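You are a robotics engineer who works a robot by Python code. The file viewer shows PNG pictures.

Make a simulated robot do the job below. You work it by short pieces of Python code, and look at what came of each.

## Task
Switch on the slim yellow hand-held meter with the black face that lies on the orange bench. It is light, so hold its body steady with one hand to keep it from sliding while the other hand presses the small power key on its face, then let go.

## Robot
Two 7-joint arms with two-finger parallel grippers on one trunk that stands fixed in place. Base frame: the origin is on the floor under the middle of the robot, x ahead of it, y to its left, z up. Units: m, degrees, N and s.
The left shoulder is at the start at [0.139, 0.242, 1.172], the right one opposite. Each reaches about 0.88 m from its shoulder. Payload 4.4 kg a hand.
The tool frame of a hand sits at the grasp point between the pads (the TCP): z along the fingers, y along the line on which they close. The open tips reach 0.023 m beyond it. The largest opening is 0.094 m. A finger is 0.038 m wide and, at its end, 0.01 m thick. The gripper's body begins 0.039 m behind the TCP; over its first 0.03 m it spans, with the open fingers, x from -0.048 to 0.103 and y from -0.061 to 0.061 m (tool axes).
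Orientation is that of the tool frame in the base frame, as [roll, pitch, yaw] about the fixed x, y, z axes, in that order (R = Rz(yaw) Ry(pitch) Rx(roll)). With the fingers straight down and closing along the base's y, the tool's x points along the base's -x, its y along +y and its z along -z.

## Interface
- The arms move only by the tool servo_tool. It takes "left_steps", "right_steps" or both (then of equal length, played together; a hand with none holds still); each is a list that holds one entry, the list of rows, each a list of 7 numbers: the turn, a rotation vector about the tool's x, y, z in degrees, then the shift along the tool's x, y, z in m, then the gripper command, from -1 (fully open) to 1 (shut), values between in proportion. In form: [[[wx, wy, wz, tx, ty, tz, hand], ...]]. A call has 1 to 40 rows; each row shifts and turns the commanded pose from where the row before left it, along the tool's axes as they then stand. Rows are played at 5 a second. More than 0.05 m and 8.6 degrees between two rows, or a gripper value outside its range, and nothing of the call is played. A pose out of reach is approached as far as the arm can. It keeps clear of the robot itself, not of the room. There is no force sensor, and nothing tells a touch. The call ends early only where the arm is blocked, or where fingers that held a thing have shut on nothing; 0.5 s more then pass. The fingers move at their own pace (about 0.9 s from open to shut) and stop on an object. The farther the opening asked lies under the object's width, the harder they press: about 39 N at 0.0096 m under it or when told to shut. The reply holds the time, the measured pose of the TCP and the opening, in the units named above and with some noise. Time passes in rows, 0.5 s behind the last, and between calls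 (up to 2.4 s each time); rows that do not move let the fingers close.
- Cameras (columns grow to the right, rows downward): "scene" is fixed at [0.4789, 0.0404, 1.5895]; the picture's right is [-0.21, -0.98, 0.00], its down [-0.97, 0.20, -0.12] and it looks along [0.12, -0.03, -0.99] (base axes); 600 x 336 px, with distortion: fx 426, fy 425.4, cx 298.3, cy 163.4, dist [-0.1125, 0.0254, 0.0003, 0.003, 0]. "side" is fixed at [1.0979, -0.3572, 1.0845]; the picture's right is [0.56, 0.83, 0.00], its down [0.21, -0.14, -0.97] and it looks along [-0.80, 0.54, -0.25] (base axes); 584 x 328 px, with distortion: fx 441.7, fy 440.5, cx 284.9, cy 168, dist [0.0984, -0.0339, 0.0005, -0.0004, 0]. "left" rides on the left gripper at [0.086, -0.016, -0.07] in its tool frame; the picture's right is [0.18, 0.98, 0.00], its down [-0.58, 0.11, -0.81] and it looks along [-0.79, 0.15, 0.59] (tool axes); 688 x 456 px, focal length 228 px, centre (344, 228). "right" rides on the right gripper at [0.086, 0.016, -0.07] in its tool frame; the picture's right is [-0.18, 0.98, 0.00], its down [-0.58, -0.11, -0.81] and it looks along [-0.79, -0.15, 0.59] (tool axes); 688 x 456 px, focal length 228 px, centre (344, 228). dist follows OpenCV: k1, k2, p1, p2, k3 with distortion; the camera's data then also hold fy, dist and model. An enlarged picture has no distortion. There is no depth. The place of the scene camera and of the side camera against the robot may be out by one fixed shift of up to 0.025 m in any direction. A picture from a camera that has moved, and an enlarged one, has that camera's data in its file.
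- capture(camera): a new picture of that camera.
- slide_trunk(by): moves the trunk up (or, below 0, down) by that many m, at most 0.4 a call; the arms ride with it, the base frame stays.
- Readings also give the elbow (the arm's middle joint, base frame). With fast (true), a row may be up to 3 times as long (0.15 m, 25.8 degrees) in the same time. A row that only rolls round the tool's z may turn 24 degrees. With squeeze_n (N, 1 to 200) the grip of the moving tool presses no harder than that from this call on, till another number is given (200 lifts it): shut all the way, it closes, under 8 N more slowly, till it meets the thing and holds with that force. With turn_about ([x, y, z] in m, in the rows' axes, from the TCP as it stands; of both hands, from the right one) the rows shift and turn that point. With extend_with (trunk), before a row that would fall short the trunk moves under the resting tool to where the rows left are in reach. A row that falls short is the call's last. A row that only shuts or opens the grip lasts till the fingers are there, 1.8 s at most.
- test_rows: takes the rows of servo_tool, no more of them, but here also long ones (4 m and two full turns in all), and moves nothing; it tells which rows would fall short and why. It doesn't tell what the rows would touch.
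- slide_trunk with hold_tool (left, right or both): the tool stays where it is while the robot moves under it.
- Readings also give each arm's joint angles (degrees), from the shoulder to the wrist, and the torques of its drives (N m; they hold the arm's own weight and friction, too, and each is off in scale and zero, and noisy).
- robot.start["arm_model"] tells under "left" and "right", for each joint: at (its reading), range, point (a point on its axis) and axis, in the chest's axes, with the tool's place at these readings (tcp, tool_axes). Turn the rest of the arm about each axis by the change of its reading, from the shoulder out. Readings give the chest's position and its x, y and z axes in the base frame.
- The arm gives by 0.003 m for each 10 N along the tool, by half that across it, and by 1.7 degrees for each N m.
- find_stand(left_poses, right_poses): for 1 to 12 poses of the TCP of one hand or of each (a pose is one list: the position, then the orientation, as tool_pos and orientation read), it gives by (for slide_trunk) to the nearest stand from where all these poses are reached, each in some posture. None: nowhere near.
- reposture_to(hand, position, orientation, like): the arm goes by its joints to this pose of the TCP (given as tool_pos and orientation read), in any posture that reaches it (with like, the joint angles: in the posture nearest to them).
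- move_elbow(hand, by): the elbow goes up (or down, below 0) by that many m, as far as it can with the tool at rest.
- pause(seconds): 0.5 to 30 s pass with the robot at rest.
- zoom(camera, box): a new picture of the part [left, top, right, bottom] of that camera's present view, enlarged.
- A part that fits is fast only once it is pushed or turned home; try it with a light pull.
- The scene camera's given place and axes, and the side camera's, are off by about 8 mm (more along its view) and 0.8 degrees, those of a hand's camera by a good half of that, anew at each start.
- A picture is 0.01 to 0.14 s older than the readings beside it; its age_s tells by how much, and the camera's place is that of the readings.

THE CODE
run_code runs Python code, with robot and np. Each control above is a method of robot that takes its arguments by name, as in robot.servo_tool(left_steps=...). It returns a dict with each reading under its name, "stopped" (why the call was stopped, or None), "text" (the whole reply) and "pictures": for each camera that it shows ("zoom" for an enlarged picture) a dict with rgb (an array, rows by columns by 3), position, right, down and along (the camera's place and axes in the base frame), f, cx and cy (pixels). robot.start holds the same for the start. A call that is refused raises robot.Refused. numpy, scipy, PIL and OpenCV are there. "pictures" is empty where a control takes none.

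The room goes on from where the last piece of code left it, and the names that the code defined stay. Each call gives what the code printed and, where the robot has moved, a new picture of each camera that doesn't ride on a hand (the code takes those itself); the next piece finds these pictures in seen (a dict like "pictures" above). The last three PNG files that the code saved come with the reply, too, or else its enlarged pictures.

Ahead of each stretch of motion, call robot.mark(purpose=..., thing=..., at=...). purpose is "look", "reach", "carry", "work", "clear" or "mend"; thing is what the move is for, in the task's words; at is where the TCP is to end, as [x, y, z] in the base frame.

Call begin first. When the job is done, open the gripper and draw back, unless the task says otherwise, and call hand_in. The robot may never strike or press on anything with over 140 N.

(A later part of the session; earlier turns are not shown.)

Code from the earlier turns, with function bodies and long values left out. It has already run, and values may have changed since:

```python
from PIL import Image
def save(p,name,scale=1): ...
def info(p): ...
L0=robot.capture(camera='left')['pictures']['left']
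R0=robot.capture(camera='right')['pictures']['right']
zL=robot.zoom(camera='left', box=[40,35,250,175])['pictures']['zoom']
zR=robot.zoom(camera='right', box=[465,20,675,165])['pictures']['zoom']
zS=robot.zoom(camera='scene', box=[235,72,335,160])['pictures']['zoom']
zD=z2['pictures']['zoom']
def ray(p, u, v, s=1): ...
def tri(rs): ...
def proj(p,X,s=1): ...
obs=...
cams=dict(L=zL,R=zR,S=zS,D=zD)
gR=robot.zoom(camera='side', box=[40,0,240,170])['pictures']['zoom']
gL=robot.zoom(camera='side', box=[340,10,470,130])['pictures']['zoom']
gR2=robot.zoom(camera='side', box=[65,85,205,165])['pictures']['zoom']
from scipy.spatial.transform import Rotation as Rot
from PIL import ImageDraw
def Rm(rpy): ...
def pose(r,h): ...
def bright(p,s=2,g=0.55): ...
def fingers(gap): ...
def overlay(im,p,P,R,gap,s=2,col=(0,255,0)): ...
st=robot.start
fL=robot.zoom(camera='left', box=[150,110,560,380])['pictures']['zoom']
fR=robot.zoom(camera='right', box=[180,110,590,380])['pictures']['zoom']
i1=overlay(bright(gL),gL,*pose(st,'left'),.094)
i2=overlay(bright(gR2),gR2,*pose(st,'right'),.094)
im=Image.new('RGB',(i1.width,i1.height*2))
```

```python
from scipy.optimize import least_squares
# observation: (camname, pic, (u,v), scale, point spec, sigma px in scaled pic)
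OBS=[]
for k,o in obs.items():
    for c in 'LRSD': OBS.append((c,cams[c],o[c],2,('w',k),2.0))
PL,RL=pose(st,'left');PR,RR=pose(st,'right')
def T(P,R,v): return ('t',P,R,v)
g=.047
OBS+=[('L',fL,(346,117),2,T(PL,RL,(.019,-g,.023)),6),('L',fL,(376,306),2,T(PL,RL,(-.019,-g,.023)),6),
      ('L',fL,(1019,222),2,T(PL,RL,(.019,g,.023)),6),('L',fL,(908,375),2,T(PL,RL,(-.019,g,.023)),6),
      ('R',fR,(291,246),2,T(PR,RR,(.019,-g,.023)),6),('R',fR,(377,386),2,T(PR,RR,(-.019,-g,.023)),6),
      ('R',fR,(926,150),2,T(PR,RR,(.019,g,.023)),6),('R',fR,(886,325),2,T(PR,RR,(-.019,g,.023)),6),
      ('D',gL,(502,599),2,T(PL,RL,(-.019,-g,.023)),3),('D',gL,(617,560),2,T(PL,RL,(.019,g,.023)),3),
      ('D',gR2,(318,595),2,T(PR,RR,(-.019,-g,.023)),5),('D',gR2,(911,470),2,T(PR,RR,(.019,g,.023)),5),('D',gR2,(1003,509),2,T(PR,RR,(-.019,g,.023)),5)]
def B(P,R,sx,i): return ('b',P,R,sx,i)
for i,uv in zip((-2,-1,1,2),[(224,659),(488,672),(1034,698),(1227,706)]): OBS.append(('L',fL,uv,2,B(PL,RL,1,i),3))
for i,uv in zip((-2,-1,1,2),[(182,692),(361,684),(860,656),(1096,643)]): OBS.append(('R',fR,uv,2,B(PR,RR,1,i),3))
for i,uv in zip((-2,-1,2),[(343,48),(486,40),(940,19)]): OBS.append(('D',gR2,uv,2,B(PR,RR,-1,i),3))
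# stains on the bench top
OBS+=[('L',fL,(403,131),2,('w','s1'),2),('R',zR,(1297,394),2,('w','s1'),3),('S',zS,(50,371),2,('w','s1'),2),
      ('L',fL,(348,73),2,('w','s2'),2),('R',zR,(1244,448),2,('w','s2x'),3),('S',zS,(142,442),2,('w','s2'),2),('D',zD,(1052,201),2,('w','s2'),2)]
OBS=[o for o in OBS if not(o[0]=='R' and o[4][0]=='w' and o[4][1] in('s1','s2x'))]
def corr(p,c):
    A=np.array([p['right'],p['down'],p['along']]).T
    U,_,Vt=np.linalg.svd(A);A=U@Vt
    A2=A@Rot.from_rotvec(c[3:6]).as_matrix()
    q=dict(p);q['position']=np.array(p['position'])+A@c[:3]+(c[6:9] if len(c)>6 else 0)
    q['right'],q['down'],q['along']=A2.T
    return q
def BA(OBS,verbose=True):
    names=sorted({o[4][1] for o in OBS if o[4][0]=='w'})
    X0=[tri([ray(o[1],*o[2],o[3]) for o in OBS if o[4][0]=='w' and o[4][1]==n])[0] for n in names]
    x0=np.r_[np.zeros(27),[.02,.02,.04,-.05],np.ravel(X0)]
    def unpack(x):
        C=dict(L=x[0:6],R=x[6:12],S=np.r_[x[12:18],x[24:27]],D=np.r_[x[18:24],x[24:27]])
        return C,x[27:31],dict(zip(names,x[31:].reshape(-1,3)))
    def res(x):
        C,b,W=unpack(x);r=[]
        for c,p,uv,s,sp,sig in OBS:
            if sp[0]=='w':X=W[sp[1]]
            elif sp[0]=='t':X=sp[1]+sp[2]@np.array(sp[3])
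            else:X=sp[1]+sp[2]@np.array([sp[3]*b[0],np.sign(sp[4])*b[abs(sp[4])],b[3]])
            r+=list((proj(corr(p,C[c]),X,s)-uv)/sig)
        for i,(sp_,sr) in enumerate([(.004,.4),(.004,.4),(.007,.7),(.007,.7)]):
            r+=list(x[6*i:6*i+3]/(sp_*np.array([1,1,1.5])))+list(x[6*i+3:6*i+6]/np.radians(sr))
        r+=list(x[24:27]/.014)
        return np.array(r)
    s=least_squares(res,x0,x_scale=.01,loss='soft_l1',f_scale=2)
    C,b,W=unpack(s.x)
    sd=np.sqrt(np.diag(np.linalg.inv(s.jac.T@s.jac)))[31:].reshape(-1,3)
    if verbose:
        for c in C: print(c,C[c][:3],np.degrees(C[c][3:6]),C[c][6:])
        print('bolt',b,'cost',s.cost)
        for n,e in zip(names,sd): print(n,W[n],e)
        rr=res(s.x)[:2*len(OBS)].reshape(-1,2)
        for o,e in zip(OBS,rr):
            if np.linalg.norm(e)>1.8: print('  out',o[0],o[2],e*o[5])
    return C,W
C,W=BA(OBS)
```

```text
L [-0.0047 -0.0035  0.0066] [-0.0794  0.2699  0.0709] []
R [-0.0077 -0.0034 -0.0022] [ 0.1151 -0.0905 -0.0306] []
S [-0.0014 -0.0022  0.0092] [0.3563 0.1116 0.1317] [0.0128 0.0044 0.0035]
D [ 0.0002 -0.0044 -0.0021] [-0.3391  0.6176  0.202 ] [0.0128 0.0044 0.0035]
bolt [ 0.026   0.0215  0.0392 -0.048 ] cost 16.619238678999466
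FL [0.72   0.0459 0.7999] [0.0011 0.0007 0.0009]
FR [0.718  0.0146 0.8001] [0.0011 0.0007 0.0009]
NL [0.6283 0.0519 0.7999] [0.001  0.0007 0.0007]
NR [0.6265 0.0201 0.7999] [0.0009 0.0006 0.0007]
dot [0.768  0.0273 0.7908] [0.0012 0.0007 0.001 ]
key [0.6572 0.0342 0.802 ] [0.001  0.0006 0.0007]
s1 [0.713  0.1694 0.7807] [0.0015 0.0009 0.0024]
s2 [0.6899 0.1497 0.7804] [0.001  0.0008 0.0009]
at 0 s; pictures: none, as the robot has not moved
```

```python
def onz(c,p,uv,z,s=2):
    o,d=ray(corr(p,C[c]),*uv,s);return o+d*(z-o[2])/d[2]
print('edge',onz('L',zL,(400,134),.780),onz('L',zL,(780,208),.780),onz('R',zR,(660,174),.780),onz('R',zR,(1040,100),.780),onz('D',zD,(270,277),.780),onz('D',zD,(540,186),.780))
print('sides',[onz('S',zS,uv,.795) for uv in [(498,230),(645,208),(549,590),(699,570),(630,605)]])
print('near end',onz('S',zS,(630,605),.783),onz('L',zL,(600,112),.782),onz('R',zR,(860,72),.782))
print('screwdriver',onz('S',zS,(940,250),.79),onz('S',zS,(860,30),.79))
yaw=-3.6
u=np.array([np.cos(np.radians(yaw)),np.sin(np.radians(yaw)),0]);v=np.array([-u[1],u[0],0])
Rz=lambda a:Rot.from_euler('z',a,degrees=True).as_matrix()
Ry=lambda a:Rot.from_euler('y',a,degrees=True).as_matrix()
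Rdown=np.diag([-1.,1,-1])
N=(W['NL']+W['NR'])/2
Rh=Rz(yaw)@Ry(-85)@Rdown
low=N+u*0.0145;low[2]=0.7845
Ph=low-Rh@np.array([.019,0,.023])
print('hold',Ph,Rh[:,2],'upper corner',Ph+Rh@np.array([-.019,0,.023]))
def boxpts(lo,hi,st=.003):
    g=[np.linspace(a,b,max(2,int((b-a)/st)+1)) for a,b in zip(lo,hi)]
    return np.stack(np.meshgrid(*g),-1).reshape(-1,3)
def hand(gap,sy):
    h=gap/2
    return dict(f=np.r_[boxpts((-.019,h,0),(.019,h+.01,.023),.002),boxpts((-.019,-h-.01,0),(.019,-h,.023),.002),boxpts((-.02,h,-.04),(.02,h+.014,0)),boxpts((-.02,-h-.014,-.04),(.02,-h,0))],
      body=np.r_[boxpts((-.027,-.05,-.058),(.027,.05,-.039)),boxpts((-.034,-.052,-.09),(.034,.052,-.058)),boxpts((-.048,-.02,-.08),(-.02,.02,-.042)),boxpts((-.045,-.045,-.22),(.045,.045,-.09),.006)],
      cam=np.r_[boxpts((.07,sy*.016-.018,-.095),(.11,sy*.016+.018,-.06)),boxpts((.03,sy*.01-.012,-.11),(.08,sy*.01+.012,-.075))])
from scipy.spatial import cKDTree
def clear(Pa,Ra,ga,Pb,Rb,gb):
    A=hand(ga,-1);Bh=hand(gb,1)
    return {ka+'-'+kb:round(float(cKDTree(Pa+a@Ra.T).query(Pb+b@Rb.T)[0].min()),4) for ka,a in A.items() for kb,b in Bh.items() if ka!='cam'}
for yw in (20,35,50,65):
  for tl in (10,15):
    Rp=Rz(yw)@Ry(-tl)@Rdown
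    Pp=W['key']-Rp@np.array([.018,0,.023])-[0,0,.002]
    print(yw,tl,Pp,clear(Ph,Rh,.038,Pp,Rp,0))
```

```text
edge [0.6316 0.0027 0.78  ] [0.6316 0.058  0.78  ] [0.6318 0.0165 0.78  ] [0.6321 0.0707 0.78  ] [0.6334 0.0184 0.78  ] [0.6333 0.0794 0.78  ]
sides [array([0.7215, 0.0488, 0.795 ]), array([0.7193, 0.011 , 0.795 ]), array([0.6278, 0.055 , 0.795 ]), array([0.6249, 0.017 , 0.795 ]), array([0.6198, 0.0359, 0.795 ])]
near end [0.6217 0.0357 0.783 ] [0.6215 0.0372 0.782 ] [0.622  0.0384 0.782 ]
screwdriver [ 0.6941 -0.061   0.79  ] [ 0.7555 -0.0535  0.79  ]
hold [0.6207 0.0364 0.8054] [ 0.9942 -0.0626 -0.0872] upper corner [0.6452 0.0349 0.8224]
20 10 [0.6701 0.0389 0.8258] {'f-f': 0.0082, 'f-body': 0.034, 'f-cam': 0.0405, 'body-f': 0.0571, 'body-body': 0.0363, 'body-cam': 0.0059}
20 15 [0.668  0.0381 0.8269] {'f-f': 0.0083, 'f-body': 0.0315, 'f-cam': 0.034, 'body-f': 0.0521, 'body-body': 0.0293, 'body-cam': 0.0002}
35 10 [0.6685 0.042  0.8258] {'f-f': 0.0085, 'f-body': 0.033, 'f-cam': 0.0409, 'body-f': 0.0557, 'body-body': 0.0274, 'body-cam': 0.0128}
35 15 [0.6666 0.0407 0.8269] {'f-f': 0.0086, 'f-body': 0.0308, 'f-cam': 0.0348, 'body-f': 0.0514, 'body-body': 0.0218, 'body-cam': 0.0076}
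50 10 [0.666  0.0447 0.8258] {'f-f': 0.0075, 'f-body': 0.033, 'f-cam': 0.0428, 'body-f': 0.0556, 'body-body': 0.0225, 'body-cam': 0.0217}
50 15 [0.6646 0.0429 0.8269] {'f-f': 0.0078, 'f-body': 0.0317, 'f-cam': 0.0374, 'body-f': 0.0523, 'body-body': 0.0193, 'body-cam': 0.0176}
65 10 [0.663  0.0466 0.8258] {'f-f': 0.0053, 'f-body': 0.0357, 'f-cam': 0.048, 'body-f': 0.0567, 'body-body': 0.0208, 'body-cam': 0.0377}
65 15 [0.6621 0.0445 0.8269] {'f-f': 0.0064, 'f-body': 0.0327, 'f-cam': 0.0446, 'body-f': 0.0547, 'body-body': 0.0187, 'body-cam': 0.0335}
at 0 s; pictures: none, as the robot has not moved
```

```python
low=N+u*0.013;low[2]=0.7845
Ph=low-Rh@np.array([.019,0,.023])
Rp=Rz(50)@Ry(-10)@Rdown
tipT=np.array([.018,0,.023])
Pp=W['key']-Rp@tipT
def rows_from(P,R,poses,grips):
    rows=[]
    for (Pn,Rn),g in zip(poses,grips):
        rows.append([*map(float,Rot.from_matrix(R.T@Rn).as_rotvec(degrees=True)),*map(float,R.T@(Pn-P)),float(g)])
        P,R=Pn,Rn
    return rows
def bez(cp,s):
    cp=[np.array(c,float) for c in cp]
    while len(cp)>1: cp=[a*(1-s)+b*s for a,b in zip(cp[:-1],cp[1:])]
    return cp[0]
ease=lambda t:t*t*(3-2*t)
def path(cp,R0,R1,n):
    w=Rot.from_matrix(R0.T@R1).as_rotvec()
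    return [(bez(cp,ease(i/n)),R0@Rot.from_rotvec(w*ease(i/n)).as_matrix()) for i in range(1,n+1)]
n=17
preL=Ph-0.04*u+[0,0,.004]
hovR=Pp+[0,0,.04]
pl=path([PL,(0.555,0.16,0.93),(0.54,0.042,0.82),preL],RL,Rh,n)
pr=path([PR,(0.64,-0.09,0.99),hovR+[0,-.005,.06],hovR],RR,Rp,n)
gl=np.linspace(-1,-0.5,n+1)[1:]
gr=np.minimum(1,np.linspace(-1,2,n+1)[1:])
rl=rows_from(PL,RL,pl,gl);rr=rows_from(PR,RR,pr,gr)
for r in (rl,rr):
    a=np.array(r);print(np.linalg.norm(a[:,:3],axis=1).max(),np.linalg.norm(a[:,3:6],axis=1).max())
tl_=rows_from(PL,RL,pl+[(Ph,Rh)]*3,list(gl)+[-.5,.2,.2])
tr_=rows_from(PR,RR,pr+[(hovR,Rp)]*2+[(Pp-[0,0,.005],Rp)],list(gr)+[1]*3)
print(robot.test_rows(left_steps=[tl_],right_steps=[tr_])['text'])
print(preL,hovR,clear(preL,Rh,.07,hovR,Rp,0),clear(Ph,Rh,.038,Pp-[0,0,.002],Rp,0))
```

```text
7.496513853132451 0.03181831013822735
4.4883840201229335 0.03005839442454178
every row is in reach
[0.5792 0.039  0.8094] [0.666  0.0447 0.8678] {'f-f': 0.0561, 'f-body': 0.0779, 'f-cam': 0.0785, 'body-f': 0.1008, 'body-body': 0.0757, 'body-cam': 0.0686} {'f-f': 0.0085, 'f-body': 0.0331, 'f-cam': 0.0429, 'body-f': 0.0571, 'body-body': 0.024, 'body-cam': 0.0223}
at 0 s; pictures: scene, side
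```

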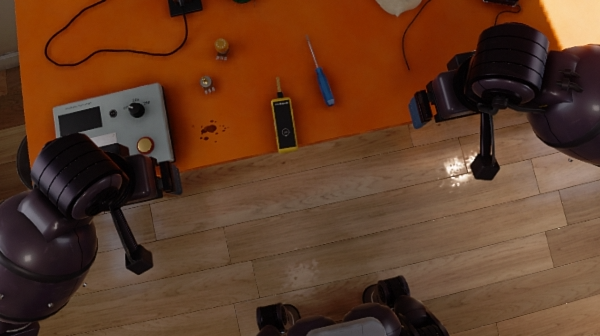

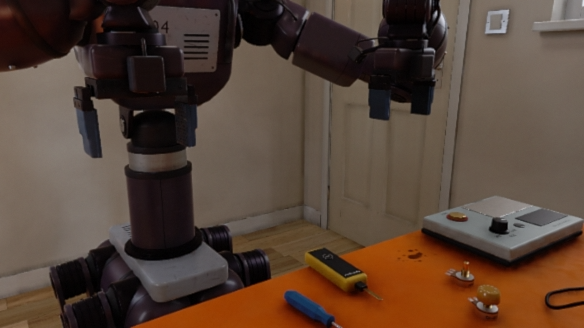

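```python
robot.mark(purpose='reach',thing='slim yellow hand-held meter',at=[float(x) for x in Ph])
r1=robot.servo_tool(left_steps=[rl],right_steps=[rr])
print(r1['text'])
L1=robot.capture(camera='left')['pictures']['left']
R1=robot.capture(camera='right')['pictures']['right']
D1=robot.zoom(camera='side', box=[220,180,420,310])['pictures']['zoom']
bright(L1,2,.7).save('a.png');bright(R1,2,.7).save('b.png')
im=bright(D1,2,.7);q=corr(D1,C['D'])
overlay(im,q,*pose(r1,'left'),r1['left_finger_gap']);overlay(im,q,*pose(r1,'right'),r1['right_finger_gap']);im.save('c.png')
```

```text
time_s: 4.0
left_tool_pos: [0.5794, 0.0384, 0.8097]
left_orientation: [-178.5, 85.0, 177.6]
left_finger_gap: 0.0717
left_joint angles: [47.3, 32.6, -73.1, 105.4, -48.2, -76.9, 96.4]
left_joint torques: [10.89, 3.68, 5.88, 8.97, -0.66, -0.24, -0.02]
left_elbow: [0.3462, 0.3812, 0.8901]
right_tool_pos: [0.6648, 0.0433, 0.867]
right_orientation: [-180.0, 9.9, -130.1]
right_finger_gap: 0.0
right_joint angles: [80.9, 27.2, -66.3, 81.5, -114.0, 79.1, -161.2]
right_joint torques: [25.97, 5.85, 9.95, 4.09, -0.22, -0.03, -0.07]
right_elbow: [0.4928, -0.2891, 1.049]
left joints allow a turn about the tool's z of: [340.0, -110.0]
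right joints allow a turn about the tool's z of: [360.0, -10.0]
trunk travel left (down, up): [-0.181, 0.207]
chest position: [0.0992, -0.0001, 1.1732]
chest axes: [[0.9631, 0.0001, -0.2691], [0.0, 1.0, 0.0001], [0.2691, -0.0001, 0.9631]]
at 4 s; pictures: scene, side, a.png, b.png, c.png
```

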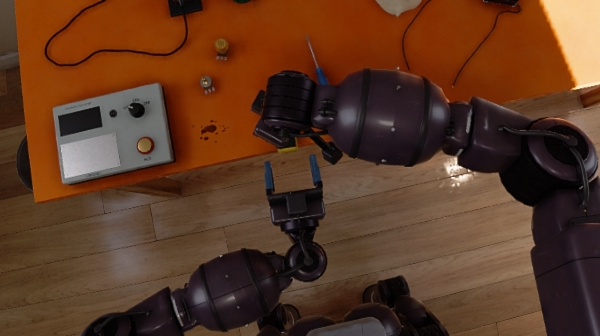

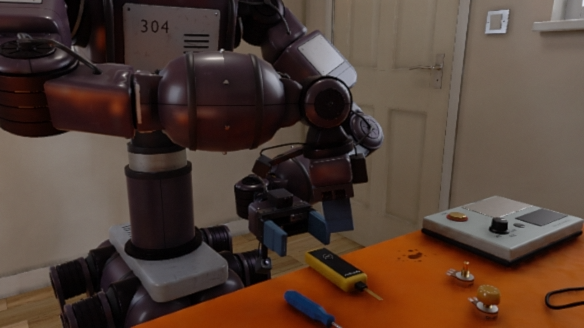

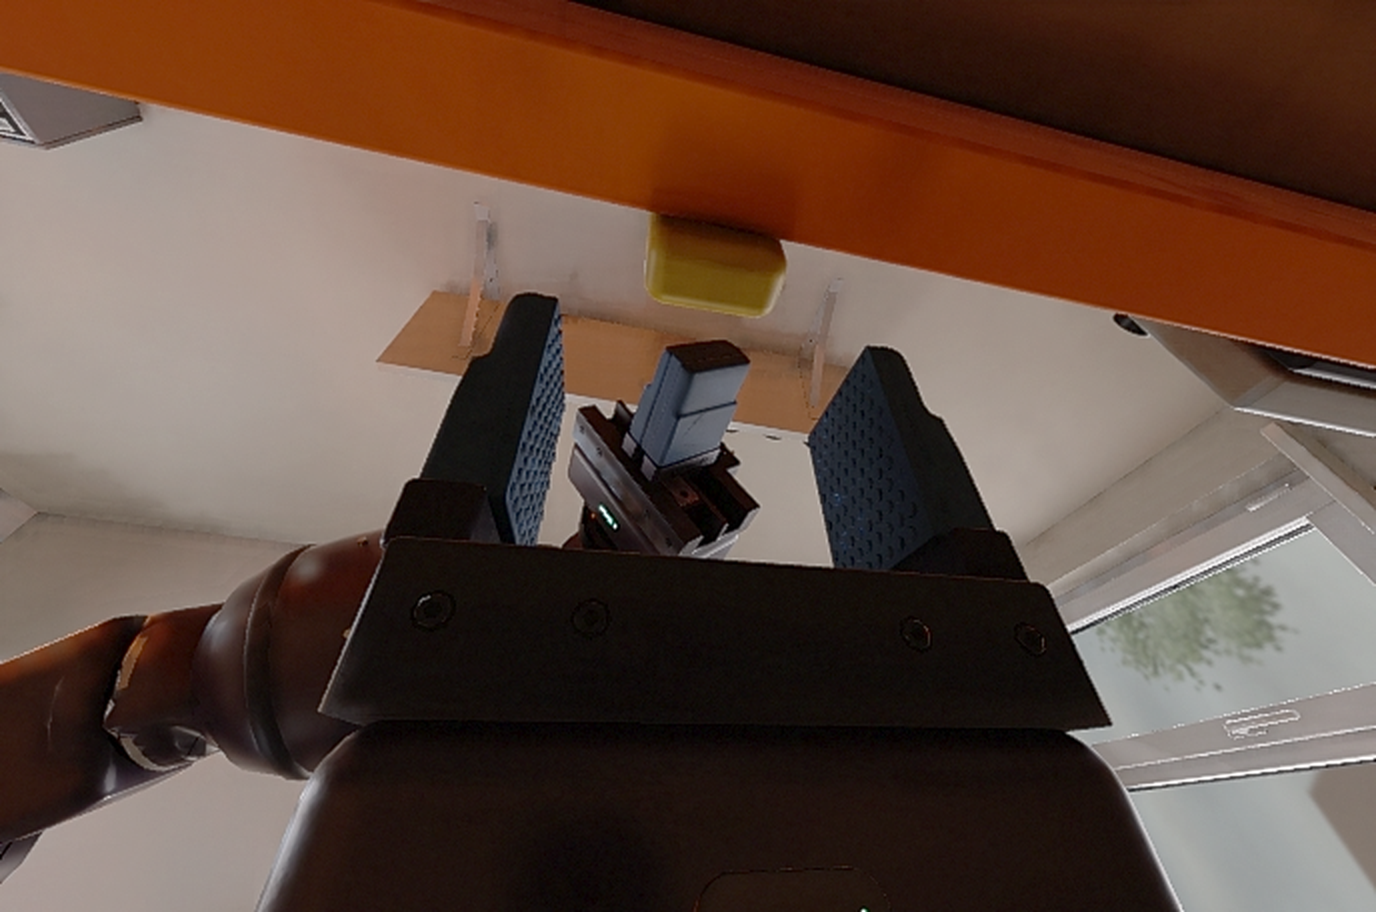

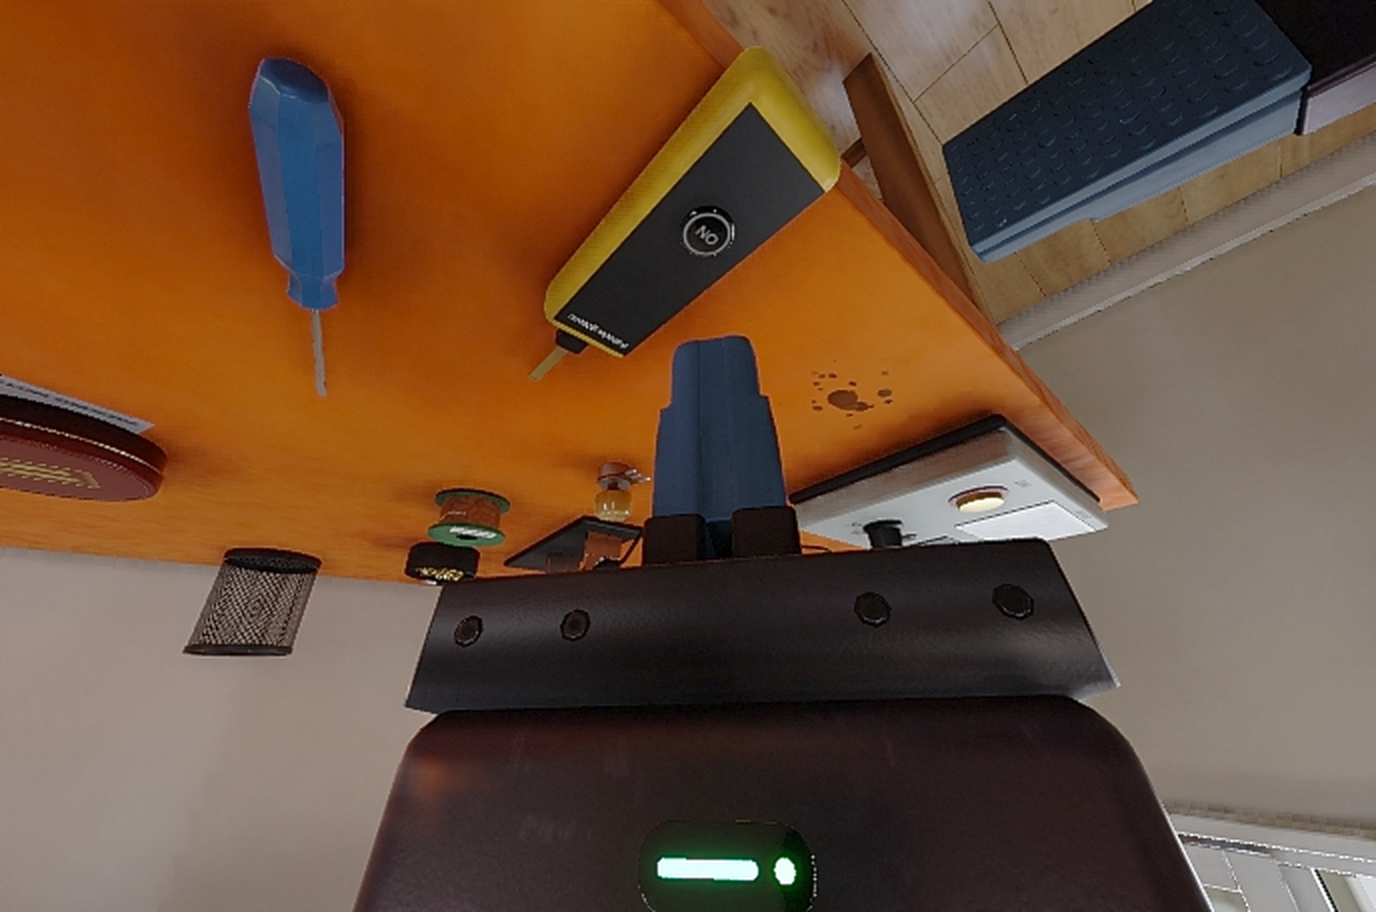

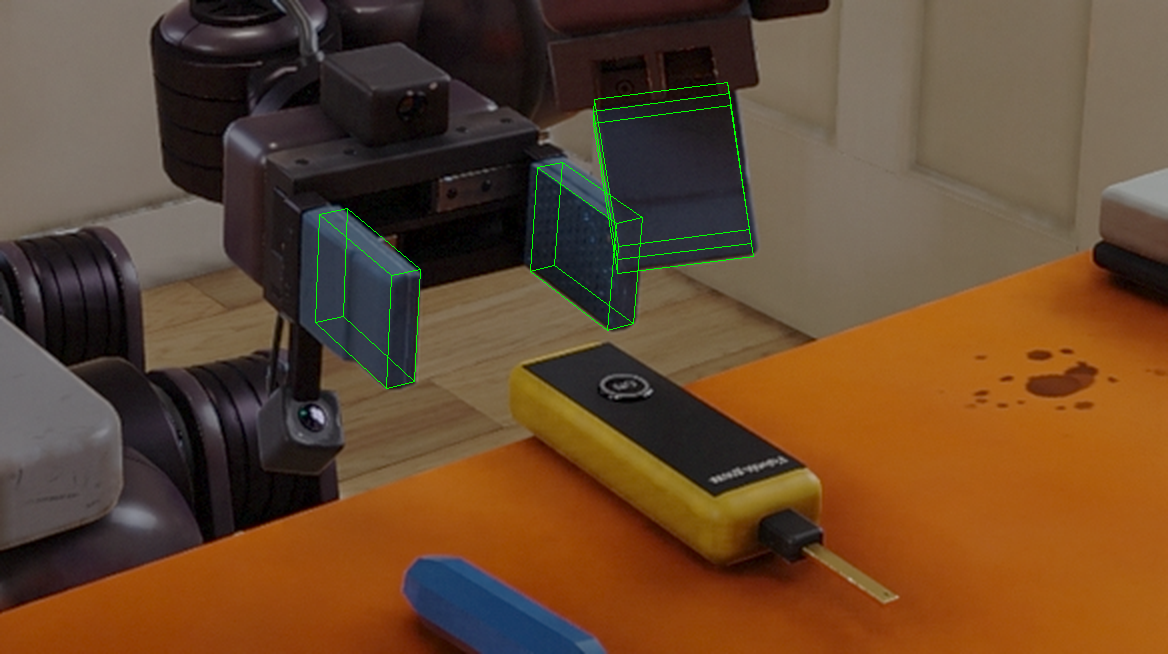

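```python
PL1,RL1=pose(r1,'left');PR1,RR1=pose(r1,'right');h=r1['left_finger_gap']/2
new={'NR':(750,102),'NL':(826,191),'FL':(623,356),'FR':(554,317),'key':(707,234)}
for k,uv in new.items():
    print(k,proj(corr(R1,C['R']),W[k],2),uv)
OBS2=OBS+[('R',R1,uv,2,('w',k),1.5) for k,uv in new.items()]
OBS2+=[('R',R1,(942,146),2,T(PL1,RL1,(.019,h,.023)),4),('R',R1,(972,248),2,T(PL1,RL1,(-.019,h,.023)),4),
       ('R',R1,(711,338),2,T(PR1,RR1,(.019,0,.023)),3),
       ('L',L1,(557,296),2,T(PL1,RL1,(.019,-h,.023)),4),('L',L1,(868,345),2,T(PL1,RL1,(.019,h,.023)),4),
       ('L',L1,(708,356),2,T(PR1,RR1,(0,0,.023)),3),
       ('D',D1,(421,269),2,T(PL1,RL1,(-.019,-h,.023)),3),('D',D1,(415,382),2,T(PL1,RL1,(.019,-h,.023)),3)]
C,W=BA(OBS2)
N=(W['NL']+W['NR'])/2;print(N)
print('meter sides from below',onz('L',L1,(650,215),.783),onz('L',L1,(782,243),.783))
```

```text
NR [740.1235 102.0613] (750, 102)
NL [817.5367 191.2316] (826, 191)
FL [619.9901 355.5283] (623, 356)
FR [548.1801 318.7132] (554, 317)
key [699.8004 234.579 ] (707, 234)
L [-0.0046 -0.0037  0.0065] [0.1154 0.3212 0.2339] []
R [-0.0082 -0.0035 -0.0023] [ 0.3541  0.0984 -0.0877] []
S [-0.0015 -0.0023  0.0102] [0.3139 0.0273 0.1974] [0.0114 0.0041 0.0026]
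D [-0.0001 -0.0046 -0.0017] [-0.2879  0.7218  0.2383] [0.0114 0.0041 0.0026]
bolt [ 0.0264  0.0215  0.0391 -0.0478] cost 30.14543024359338
FL [0.7182 0.0468 0.7993] [0.0005 0.0004 0.0006]
FR [0.716  0.0156 0.7993] [0.0005 0.0004 0.0006]
NL [0.6265 0.0529 0.7994] [0.0003 0.0004 0.0005]
NR [0.6247 0.0211 0.7994] [0.0003 0.0004 0.0005]
dot [0.766  0.0283 0.7899] [0.0006 0.0005 0.0007]
key [0.6554 0.0352 0.8014] [0.0004 0.0004 0.0005]
s1 [0.7112 0.1701 0.7803] [0.0012 0.0007 0.0023]
s2 [0.6883 0.1506 0.7798] [0.0006 0.0006 0.0007]
  out L (376, 306) [ 2.7322 11.4068]
  out D (502, 599) [ 5.1174 -1.8272]
  out R (942, 146) [-8.5746 -1.3109]
  out R (972, 248) [-9.6055 -0.9724]
  out R (711, 338) [-5.6231 -4.4327]
[0.6256 0.037  0.7994]
meter sides from below [0.636  0.0174 0.783 ] [0.6364 0.0538 0.783 ]
at 4 s; pictures: none, as the robot has not moved
```

```python
for k in range(5):
    a=robot.capture(camera='right');b=robot.capture(camera='left')
    print(a['pictures']['right']['position'],a['pictures']['right']['along'],b['pictures']['left']['position'],b['pictures']['left']['along'])
print(a.keys(),a['text'])
print('cam in tool',RR1.T@(R1['position']-PR1),RR.T@(R0['position']-PR),RL1.T@(L1['position']-PL1),RL.T@(L0['position']-PL))
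print(RR1.T@R1['along'],RR.T@R0['along'],RL1.T@L1['along'],RL.T@L0['along'])
R1z=robot.zoom(camera='right', box=[250,10,520,195])['pictures']['zoom']
im=bright(R1z,2,.7);q=corr(R1z,C['R'])
overlay(im,q,PL1,RL1,r1['left_finger_gap']);overlay(im,q,PR1,RR1,0);im.save('a.png')
S1=robot.zoom(camera='scene', box=[240,130,350,200])['pictures']['zoom']
im=bright(S1,2,.7);q=corr(S1,C['S']);overlay(im,q,PL1,RL1,r1['left_finger_gap']);im.save('b.png')
```

```text
[ 0.59   -0.0202  0.9217] [ 0.6812  0.5802 -0.4464] [0.5013 0.0284 0.7308] [0.6674 0.1056 0.7371]
[ 0.59   -0.0202  0.9217] [ 0.6812  0.5802 -0.4464] [0.5013 0.0284 0.7308] [0.6674 0.1056 0.7371]
[ 0.59   -0.0202  0.9217] [ 0.6812  0.5802 -0.4464] [0.5013 0.0284 0.7308] [0.6674 0.1056 0.7371]
[ 0.59   -0.0202  0.9217] [ 0.6812  0.5802 -0.4464] [0.5013 0.0284 0.7308] [0.6674 0.1056 0.7371]
[ 0.59   -0.0202  0.9217] [ 0.6812  0.5802 -0.4464] [0.5013 0.0284 0.7308] [0.6674 0.1056 0.7371]
dict_keys(['stopped', 'text', 'taken', 'pictures']) taken
cam in tool [ 0.0859  0.0163 -0.0705] [ 0.0871  0.0153 -0.0698] [ 0.0854 -0.0151 -0.0701] [ 0.0867 -0.0165 -0.0715]
[-0.7927 -0.1473  0.5915] [-0.7917 -0.1492  0.5924] [-0.792   0.149   0.5919] [-0.7922  0.1493  0.5916]
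at 4 s; pictures: a.png, b.png
```

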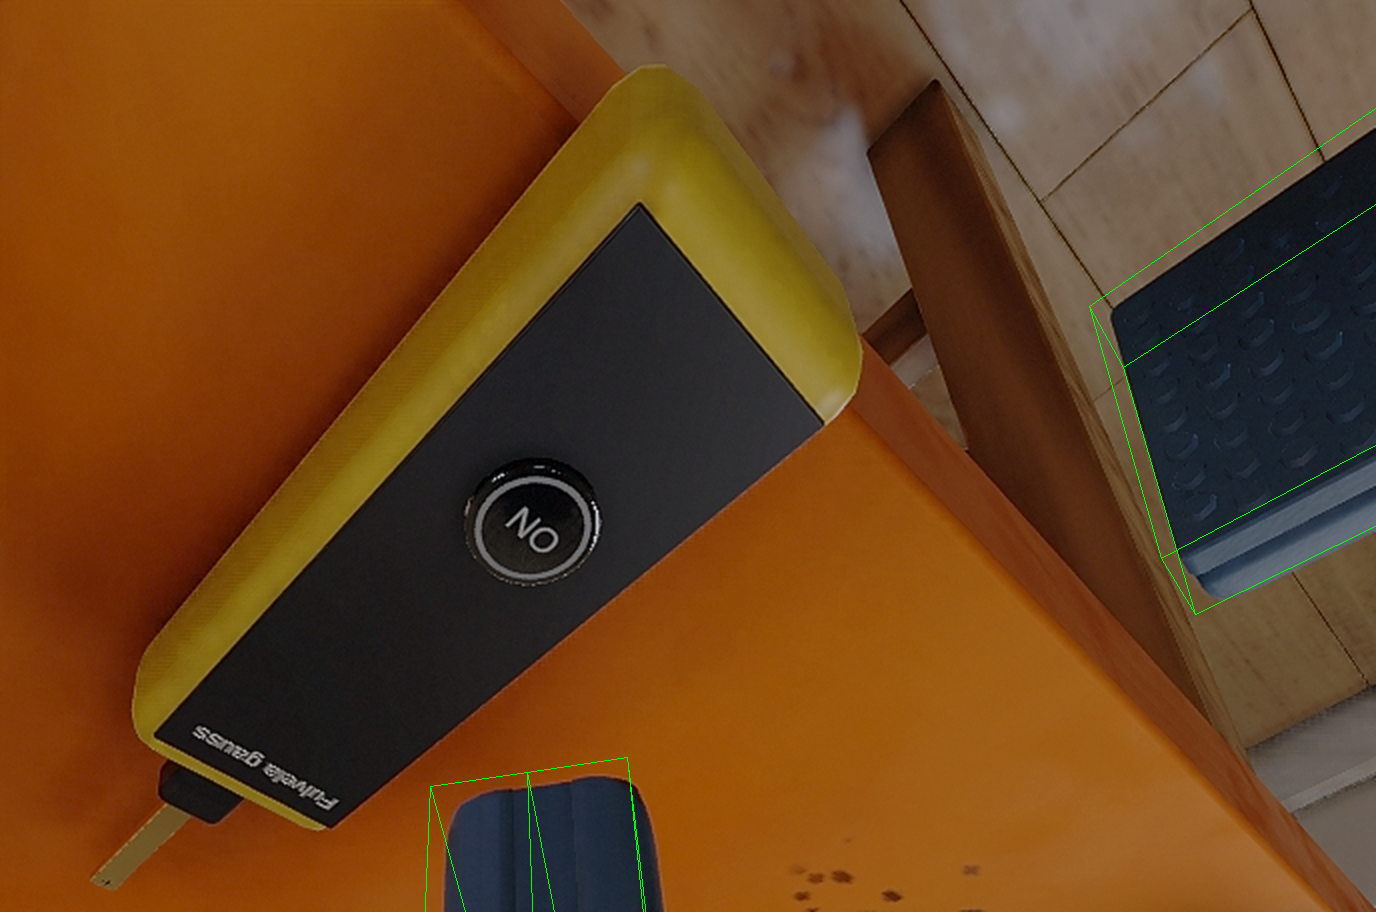

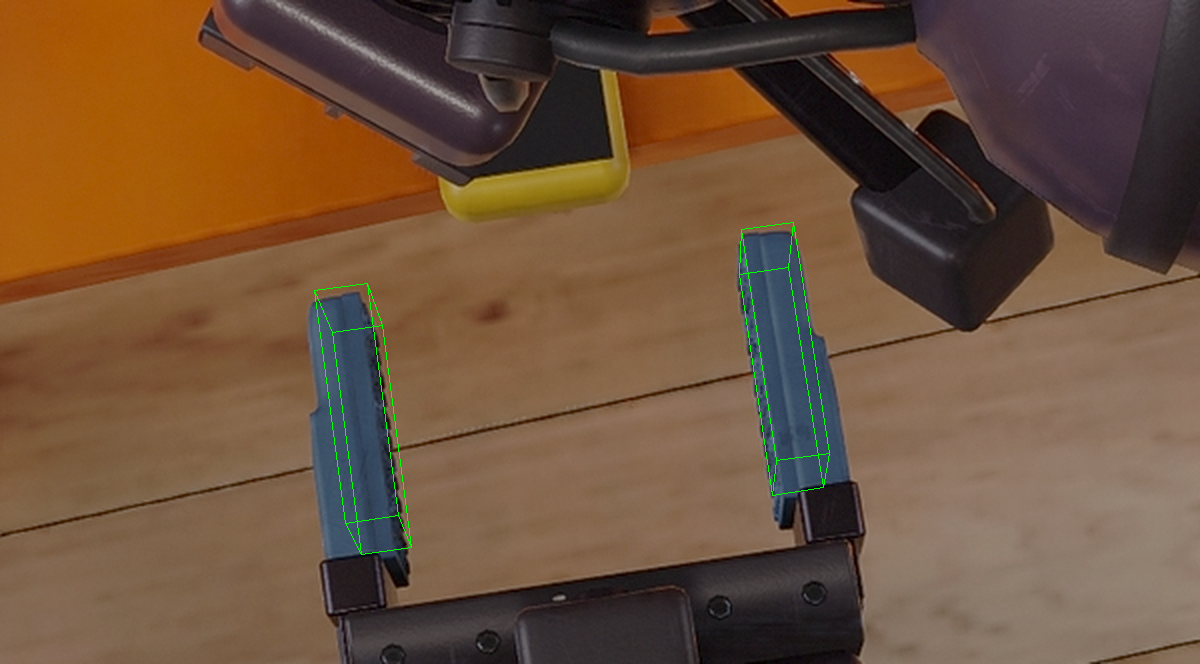

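```python
low=np.array([0.626,0.0368,0])+u*0.0135;low[2]=0.784
Ph=low-Rh@np.array([.019,0,.023])
pl=path([preL,Ph],Rh,Rh,6)+[(Ph,Rh)]
rows=rows_from(preL,Rh,pl,[-.5,-.5,-.4,-.3,-.2,-.1,1])
robot.mark(purpose='reach',thing="meter's body",at=[float(x) for x in Ph])
r2=robot.servo_tool(left_steps=[rows],squeeze_n=15)
print(Ph);print(r2['text'])
R2=robot.zoom(camera='right', box=[250,0,535,190])['pictures']['zoom']
D2=robot.zoom(camera='side', box=[260,205,410,305])['pictures']['zoom']
im=bright(R2,2,.7);d=ImageDraw.Draw(im)
for k in ('NL','NR','FL','FR','key'):
    x,y=proj(corr(R2,C['R']),W[k],2);d.ellipse([x-3,y-3,x+3,y+3],outline=(0,255,0))
im.save('a.png')
im=bright(D2,2,.7);d=ImageDraw.Draw(im)
for k in ('NL','NR','FL','FR','key'):
    x,y=proj(corr(D2,C['D']),W[k],2);d.ellipse([x-3,y-3,x+3,y+3],outline=(0,255,0))
im.save('b.png')
```

```text
[0.6183 0.0373 0.8049]
time_s: 6.7
left_tool_pos: [0.6177, 0.0377, 0.804]
left_orientation: [-178.2, 85.1, 178.0]
left_finger_gap: 0.0377
left_joint angles: [49.8, 31.6, -71.7, 99.6, -46.4, -73.0, 98.5]
left_joint torques: [11.07, 4.36, 6.01, 9.49, -0.75, -0.24, -0.09]
left_elbow: [0.3618, 0.3741, 0.8998]
right_tool_pos: [0.6647, 0.0436, 0.8672]
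right_orientation: [-180.0, 9.9, -130.1]
right_finger_gap: 0.0
right_joint angles: [81.0, 27.2, -66.3, 81.7, -114.0, 79.2, -161.0]
right_joint torques: [26.68, 4.97, 9.65, 3.32, -0.28, -0.03, -0.07]
right_elbow: [0.4925, -0.2886, 1.0446]
left joints allow a turn about the tool's z of: [330.0, -110.0]
trunk travel left (down, up): [-0.181, 0.207]
chest position: [0.0996, -0.0, 1.1728]
chest axes: [[0.9627, 0.0, -0.2704], [0.0, 1.0, 0.0], [0.2704, 0.0, 0.9627]]
at 7 s; pictures: scene, side, a.png, b.png
```

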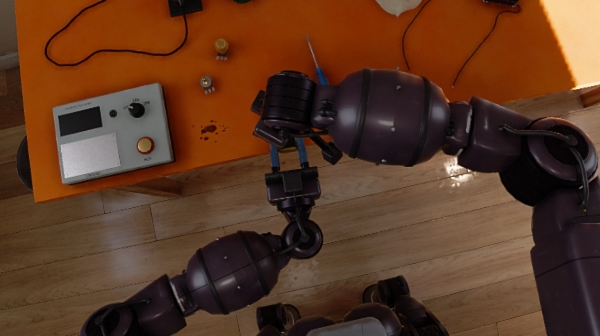

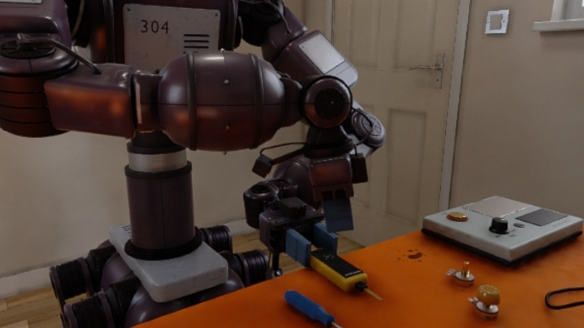

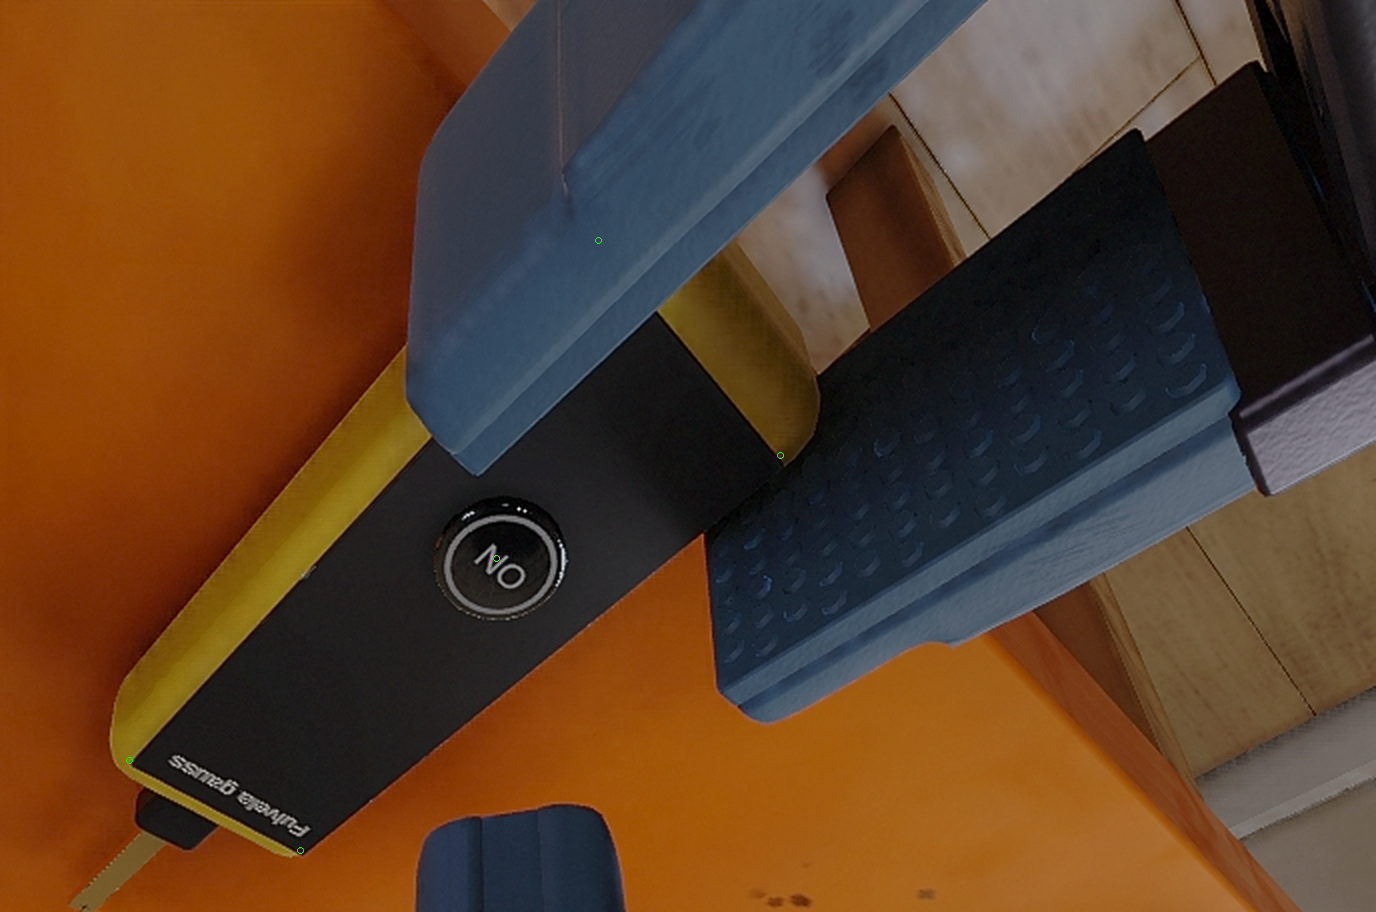

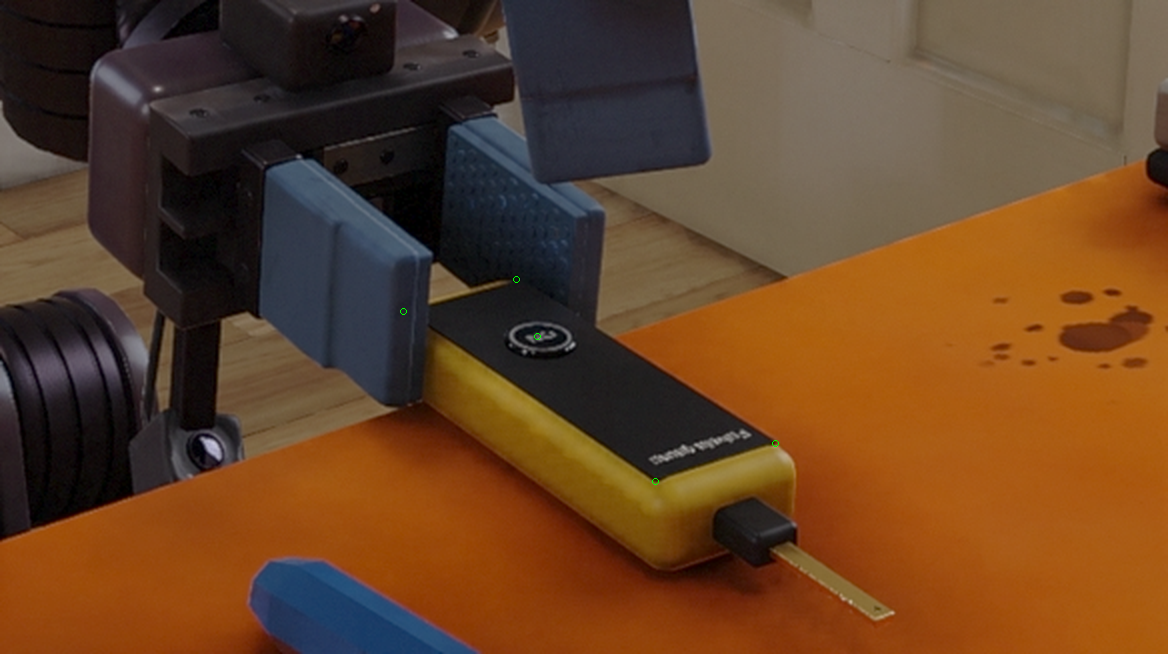

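```python
dz=[.004,.012,.022,.031,.0365,.0395,.0415,.043,.043]
lat=np.array([0,.0018,0])
pr=[(hovR+lat*min(1,d/.03)-[0,0,d],Rp) for d in dz]
rows=rows_from(hovR,Rp,pr,[1]*len(pr));curR=pr[-1][0]
robot.mark(purpose='work',thing='small power key',at=[float(x) for x in curR])
r3=robot.servo_tool(right_steps=[rows])
print(curR);print(r3['text'])
def look():
    Rn=robot.zoom(camera='right', box=[235,100,475,260])['pictures']['zoom']
    Dn=robot.zoom(camera='side', box=[285,232,385,298])['pictures']['zoom']
    bright(Rn,2,.7).save('a.png');bright(Dn,2,.7).save('b.png');return Rn,Dn
R3,D3=look()
```

```text
[0.666  0.0465 0.8248]
time_s: 8.6
left_tool_pos: [0.6176, 0.0377, 0.804]
left_orientation: [-178.2, 85.1, 178.0]
left_finger_gap: 0.0377
left_joint angles: [49.8, 31.6, -71.7, 99.6, -46.4, -72.9, 98.5]
left_joint torques: [11.59, 3.65, 6.11, 8.86, -0.81, -0.05, -0.02]
left_elbow: [0.3618, 0.3741, 0.8998]
right_tool_pos: [0.6647, 0.0466, 0.8256]
right_orientation: [-180.0, 9.8, -130.1]
right_finger_gap: 0.0
right_joint angles: [78.9, 25.3, -68.4, 78.1, -115.9, 75.5, -162.2]
right_joint torques: [25.79, 3.78, 8.13, 3.77, -0.17, -0.36, -0.04]
right_elbow: [0.4855, -0.2788, 1.0301]
right joints allow a turn about the tool's z of: [360.0, -10.0]
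trunk travel left (down, up): [-0.181, 0.207]
chest position: [0.0994, -0.0001, 1.1728]
chest axes: [[0.9628, 0.0001, -0.2701], [0.0, 1.0, 0.0001], [0.2701, -0.0001, 0.9628]]
at 9 s; pictures: scene, side, a.png, b.png
```

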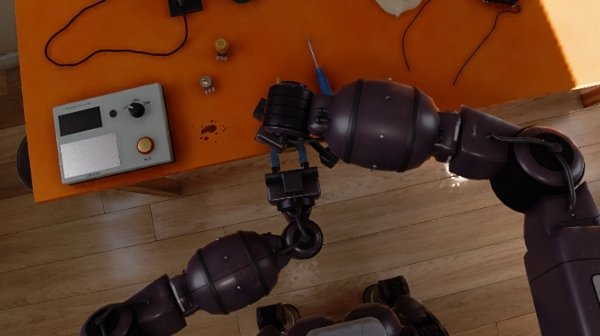

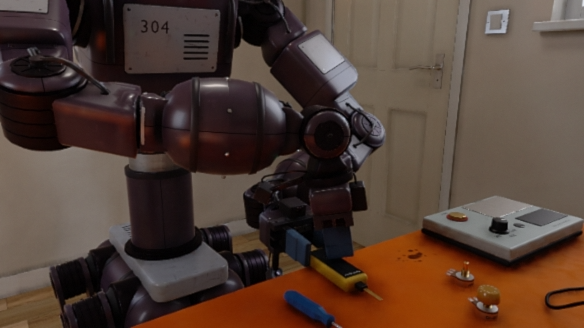

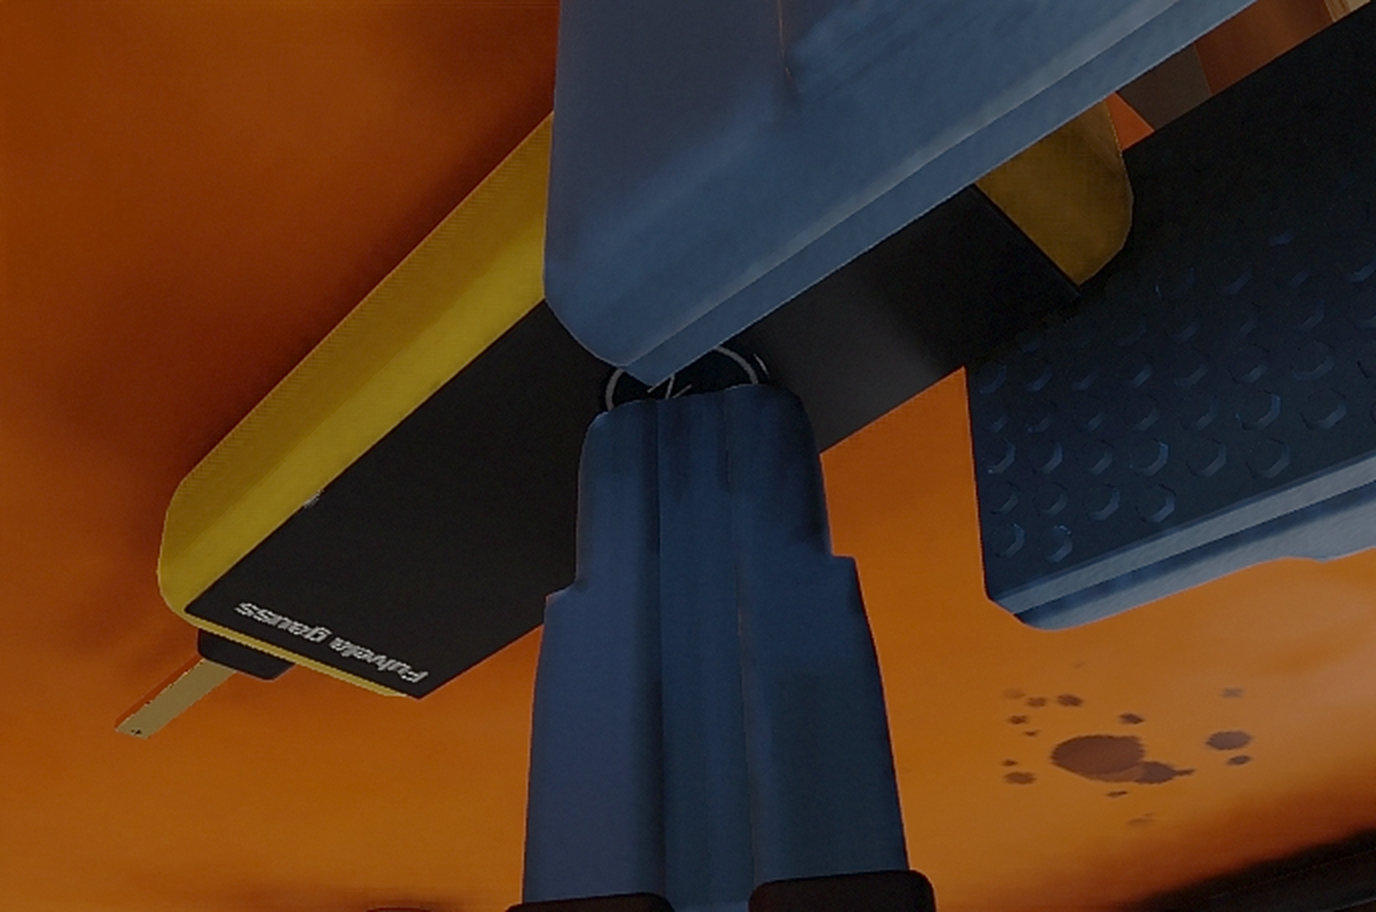

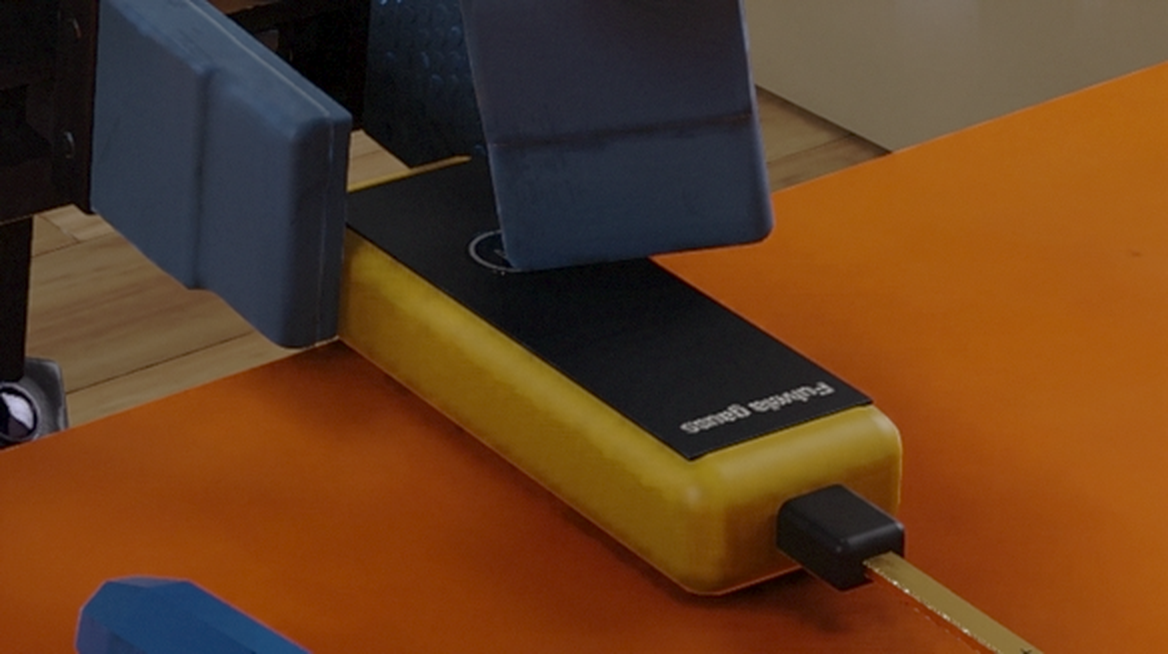

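```python
import cv2
def crop(p,X,half=(.02,.012),out=1100,c='D',g=.5):
    q=corr(p,C[c]);dist=(X-q['position'])@q['along'];uv=proj(q,X)
    k=out/(2*half[0]/dist*p['f']);H=int(out*half[1]/half[0])
    M=np.array([[k,0,out/2-k*uv[0]],[0,k,H/2-k*uv[1]]])
    a=cv2.warpAffine(p['rgb'],M,(out,H),flags=cv2.INTER_CUBIC)
    return (255*(a/255.)**g).astype(np.uint8)
def comp(ps,name):
    A=[crop(p,W['key'],half=(.014,.012),out=560) for p in ps]
    a=np.hstack(A)
    for y in range(0,a.shape[0],40): a[y,::6]=(0,255,0)
    Image.fromarray(a).save(name)
comp([zD,D2,D3],'c.png')
```

```text
at 9 s; pictures: c.png
```

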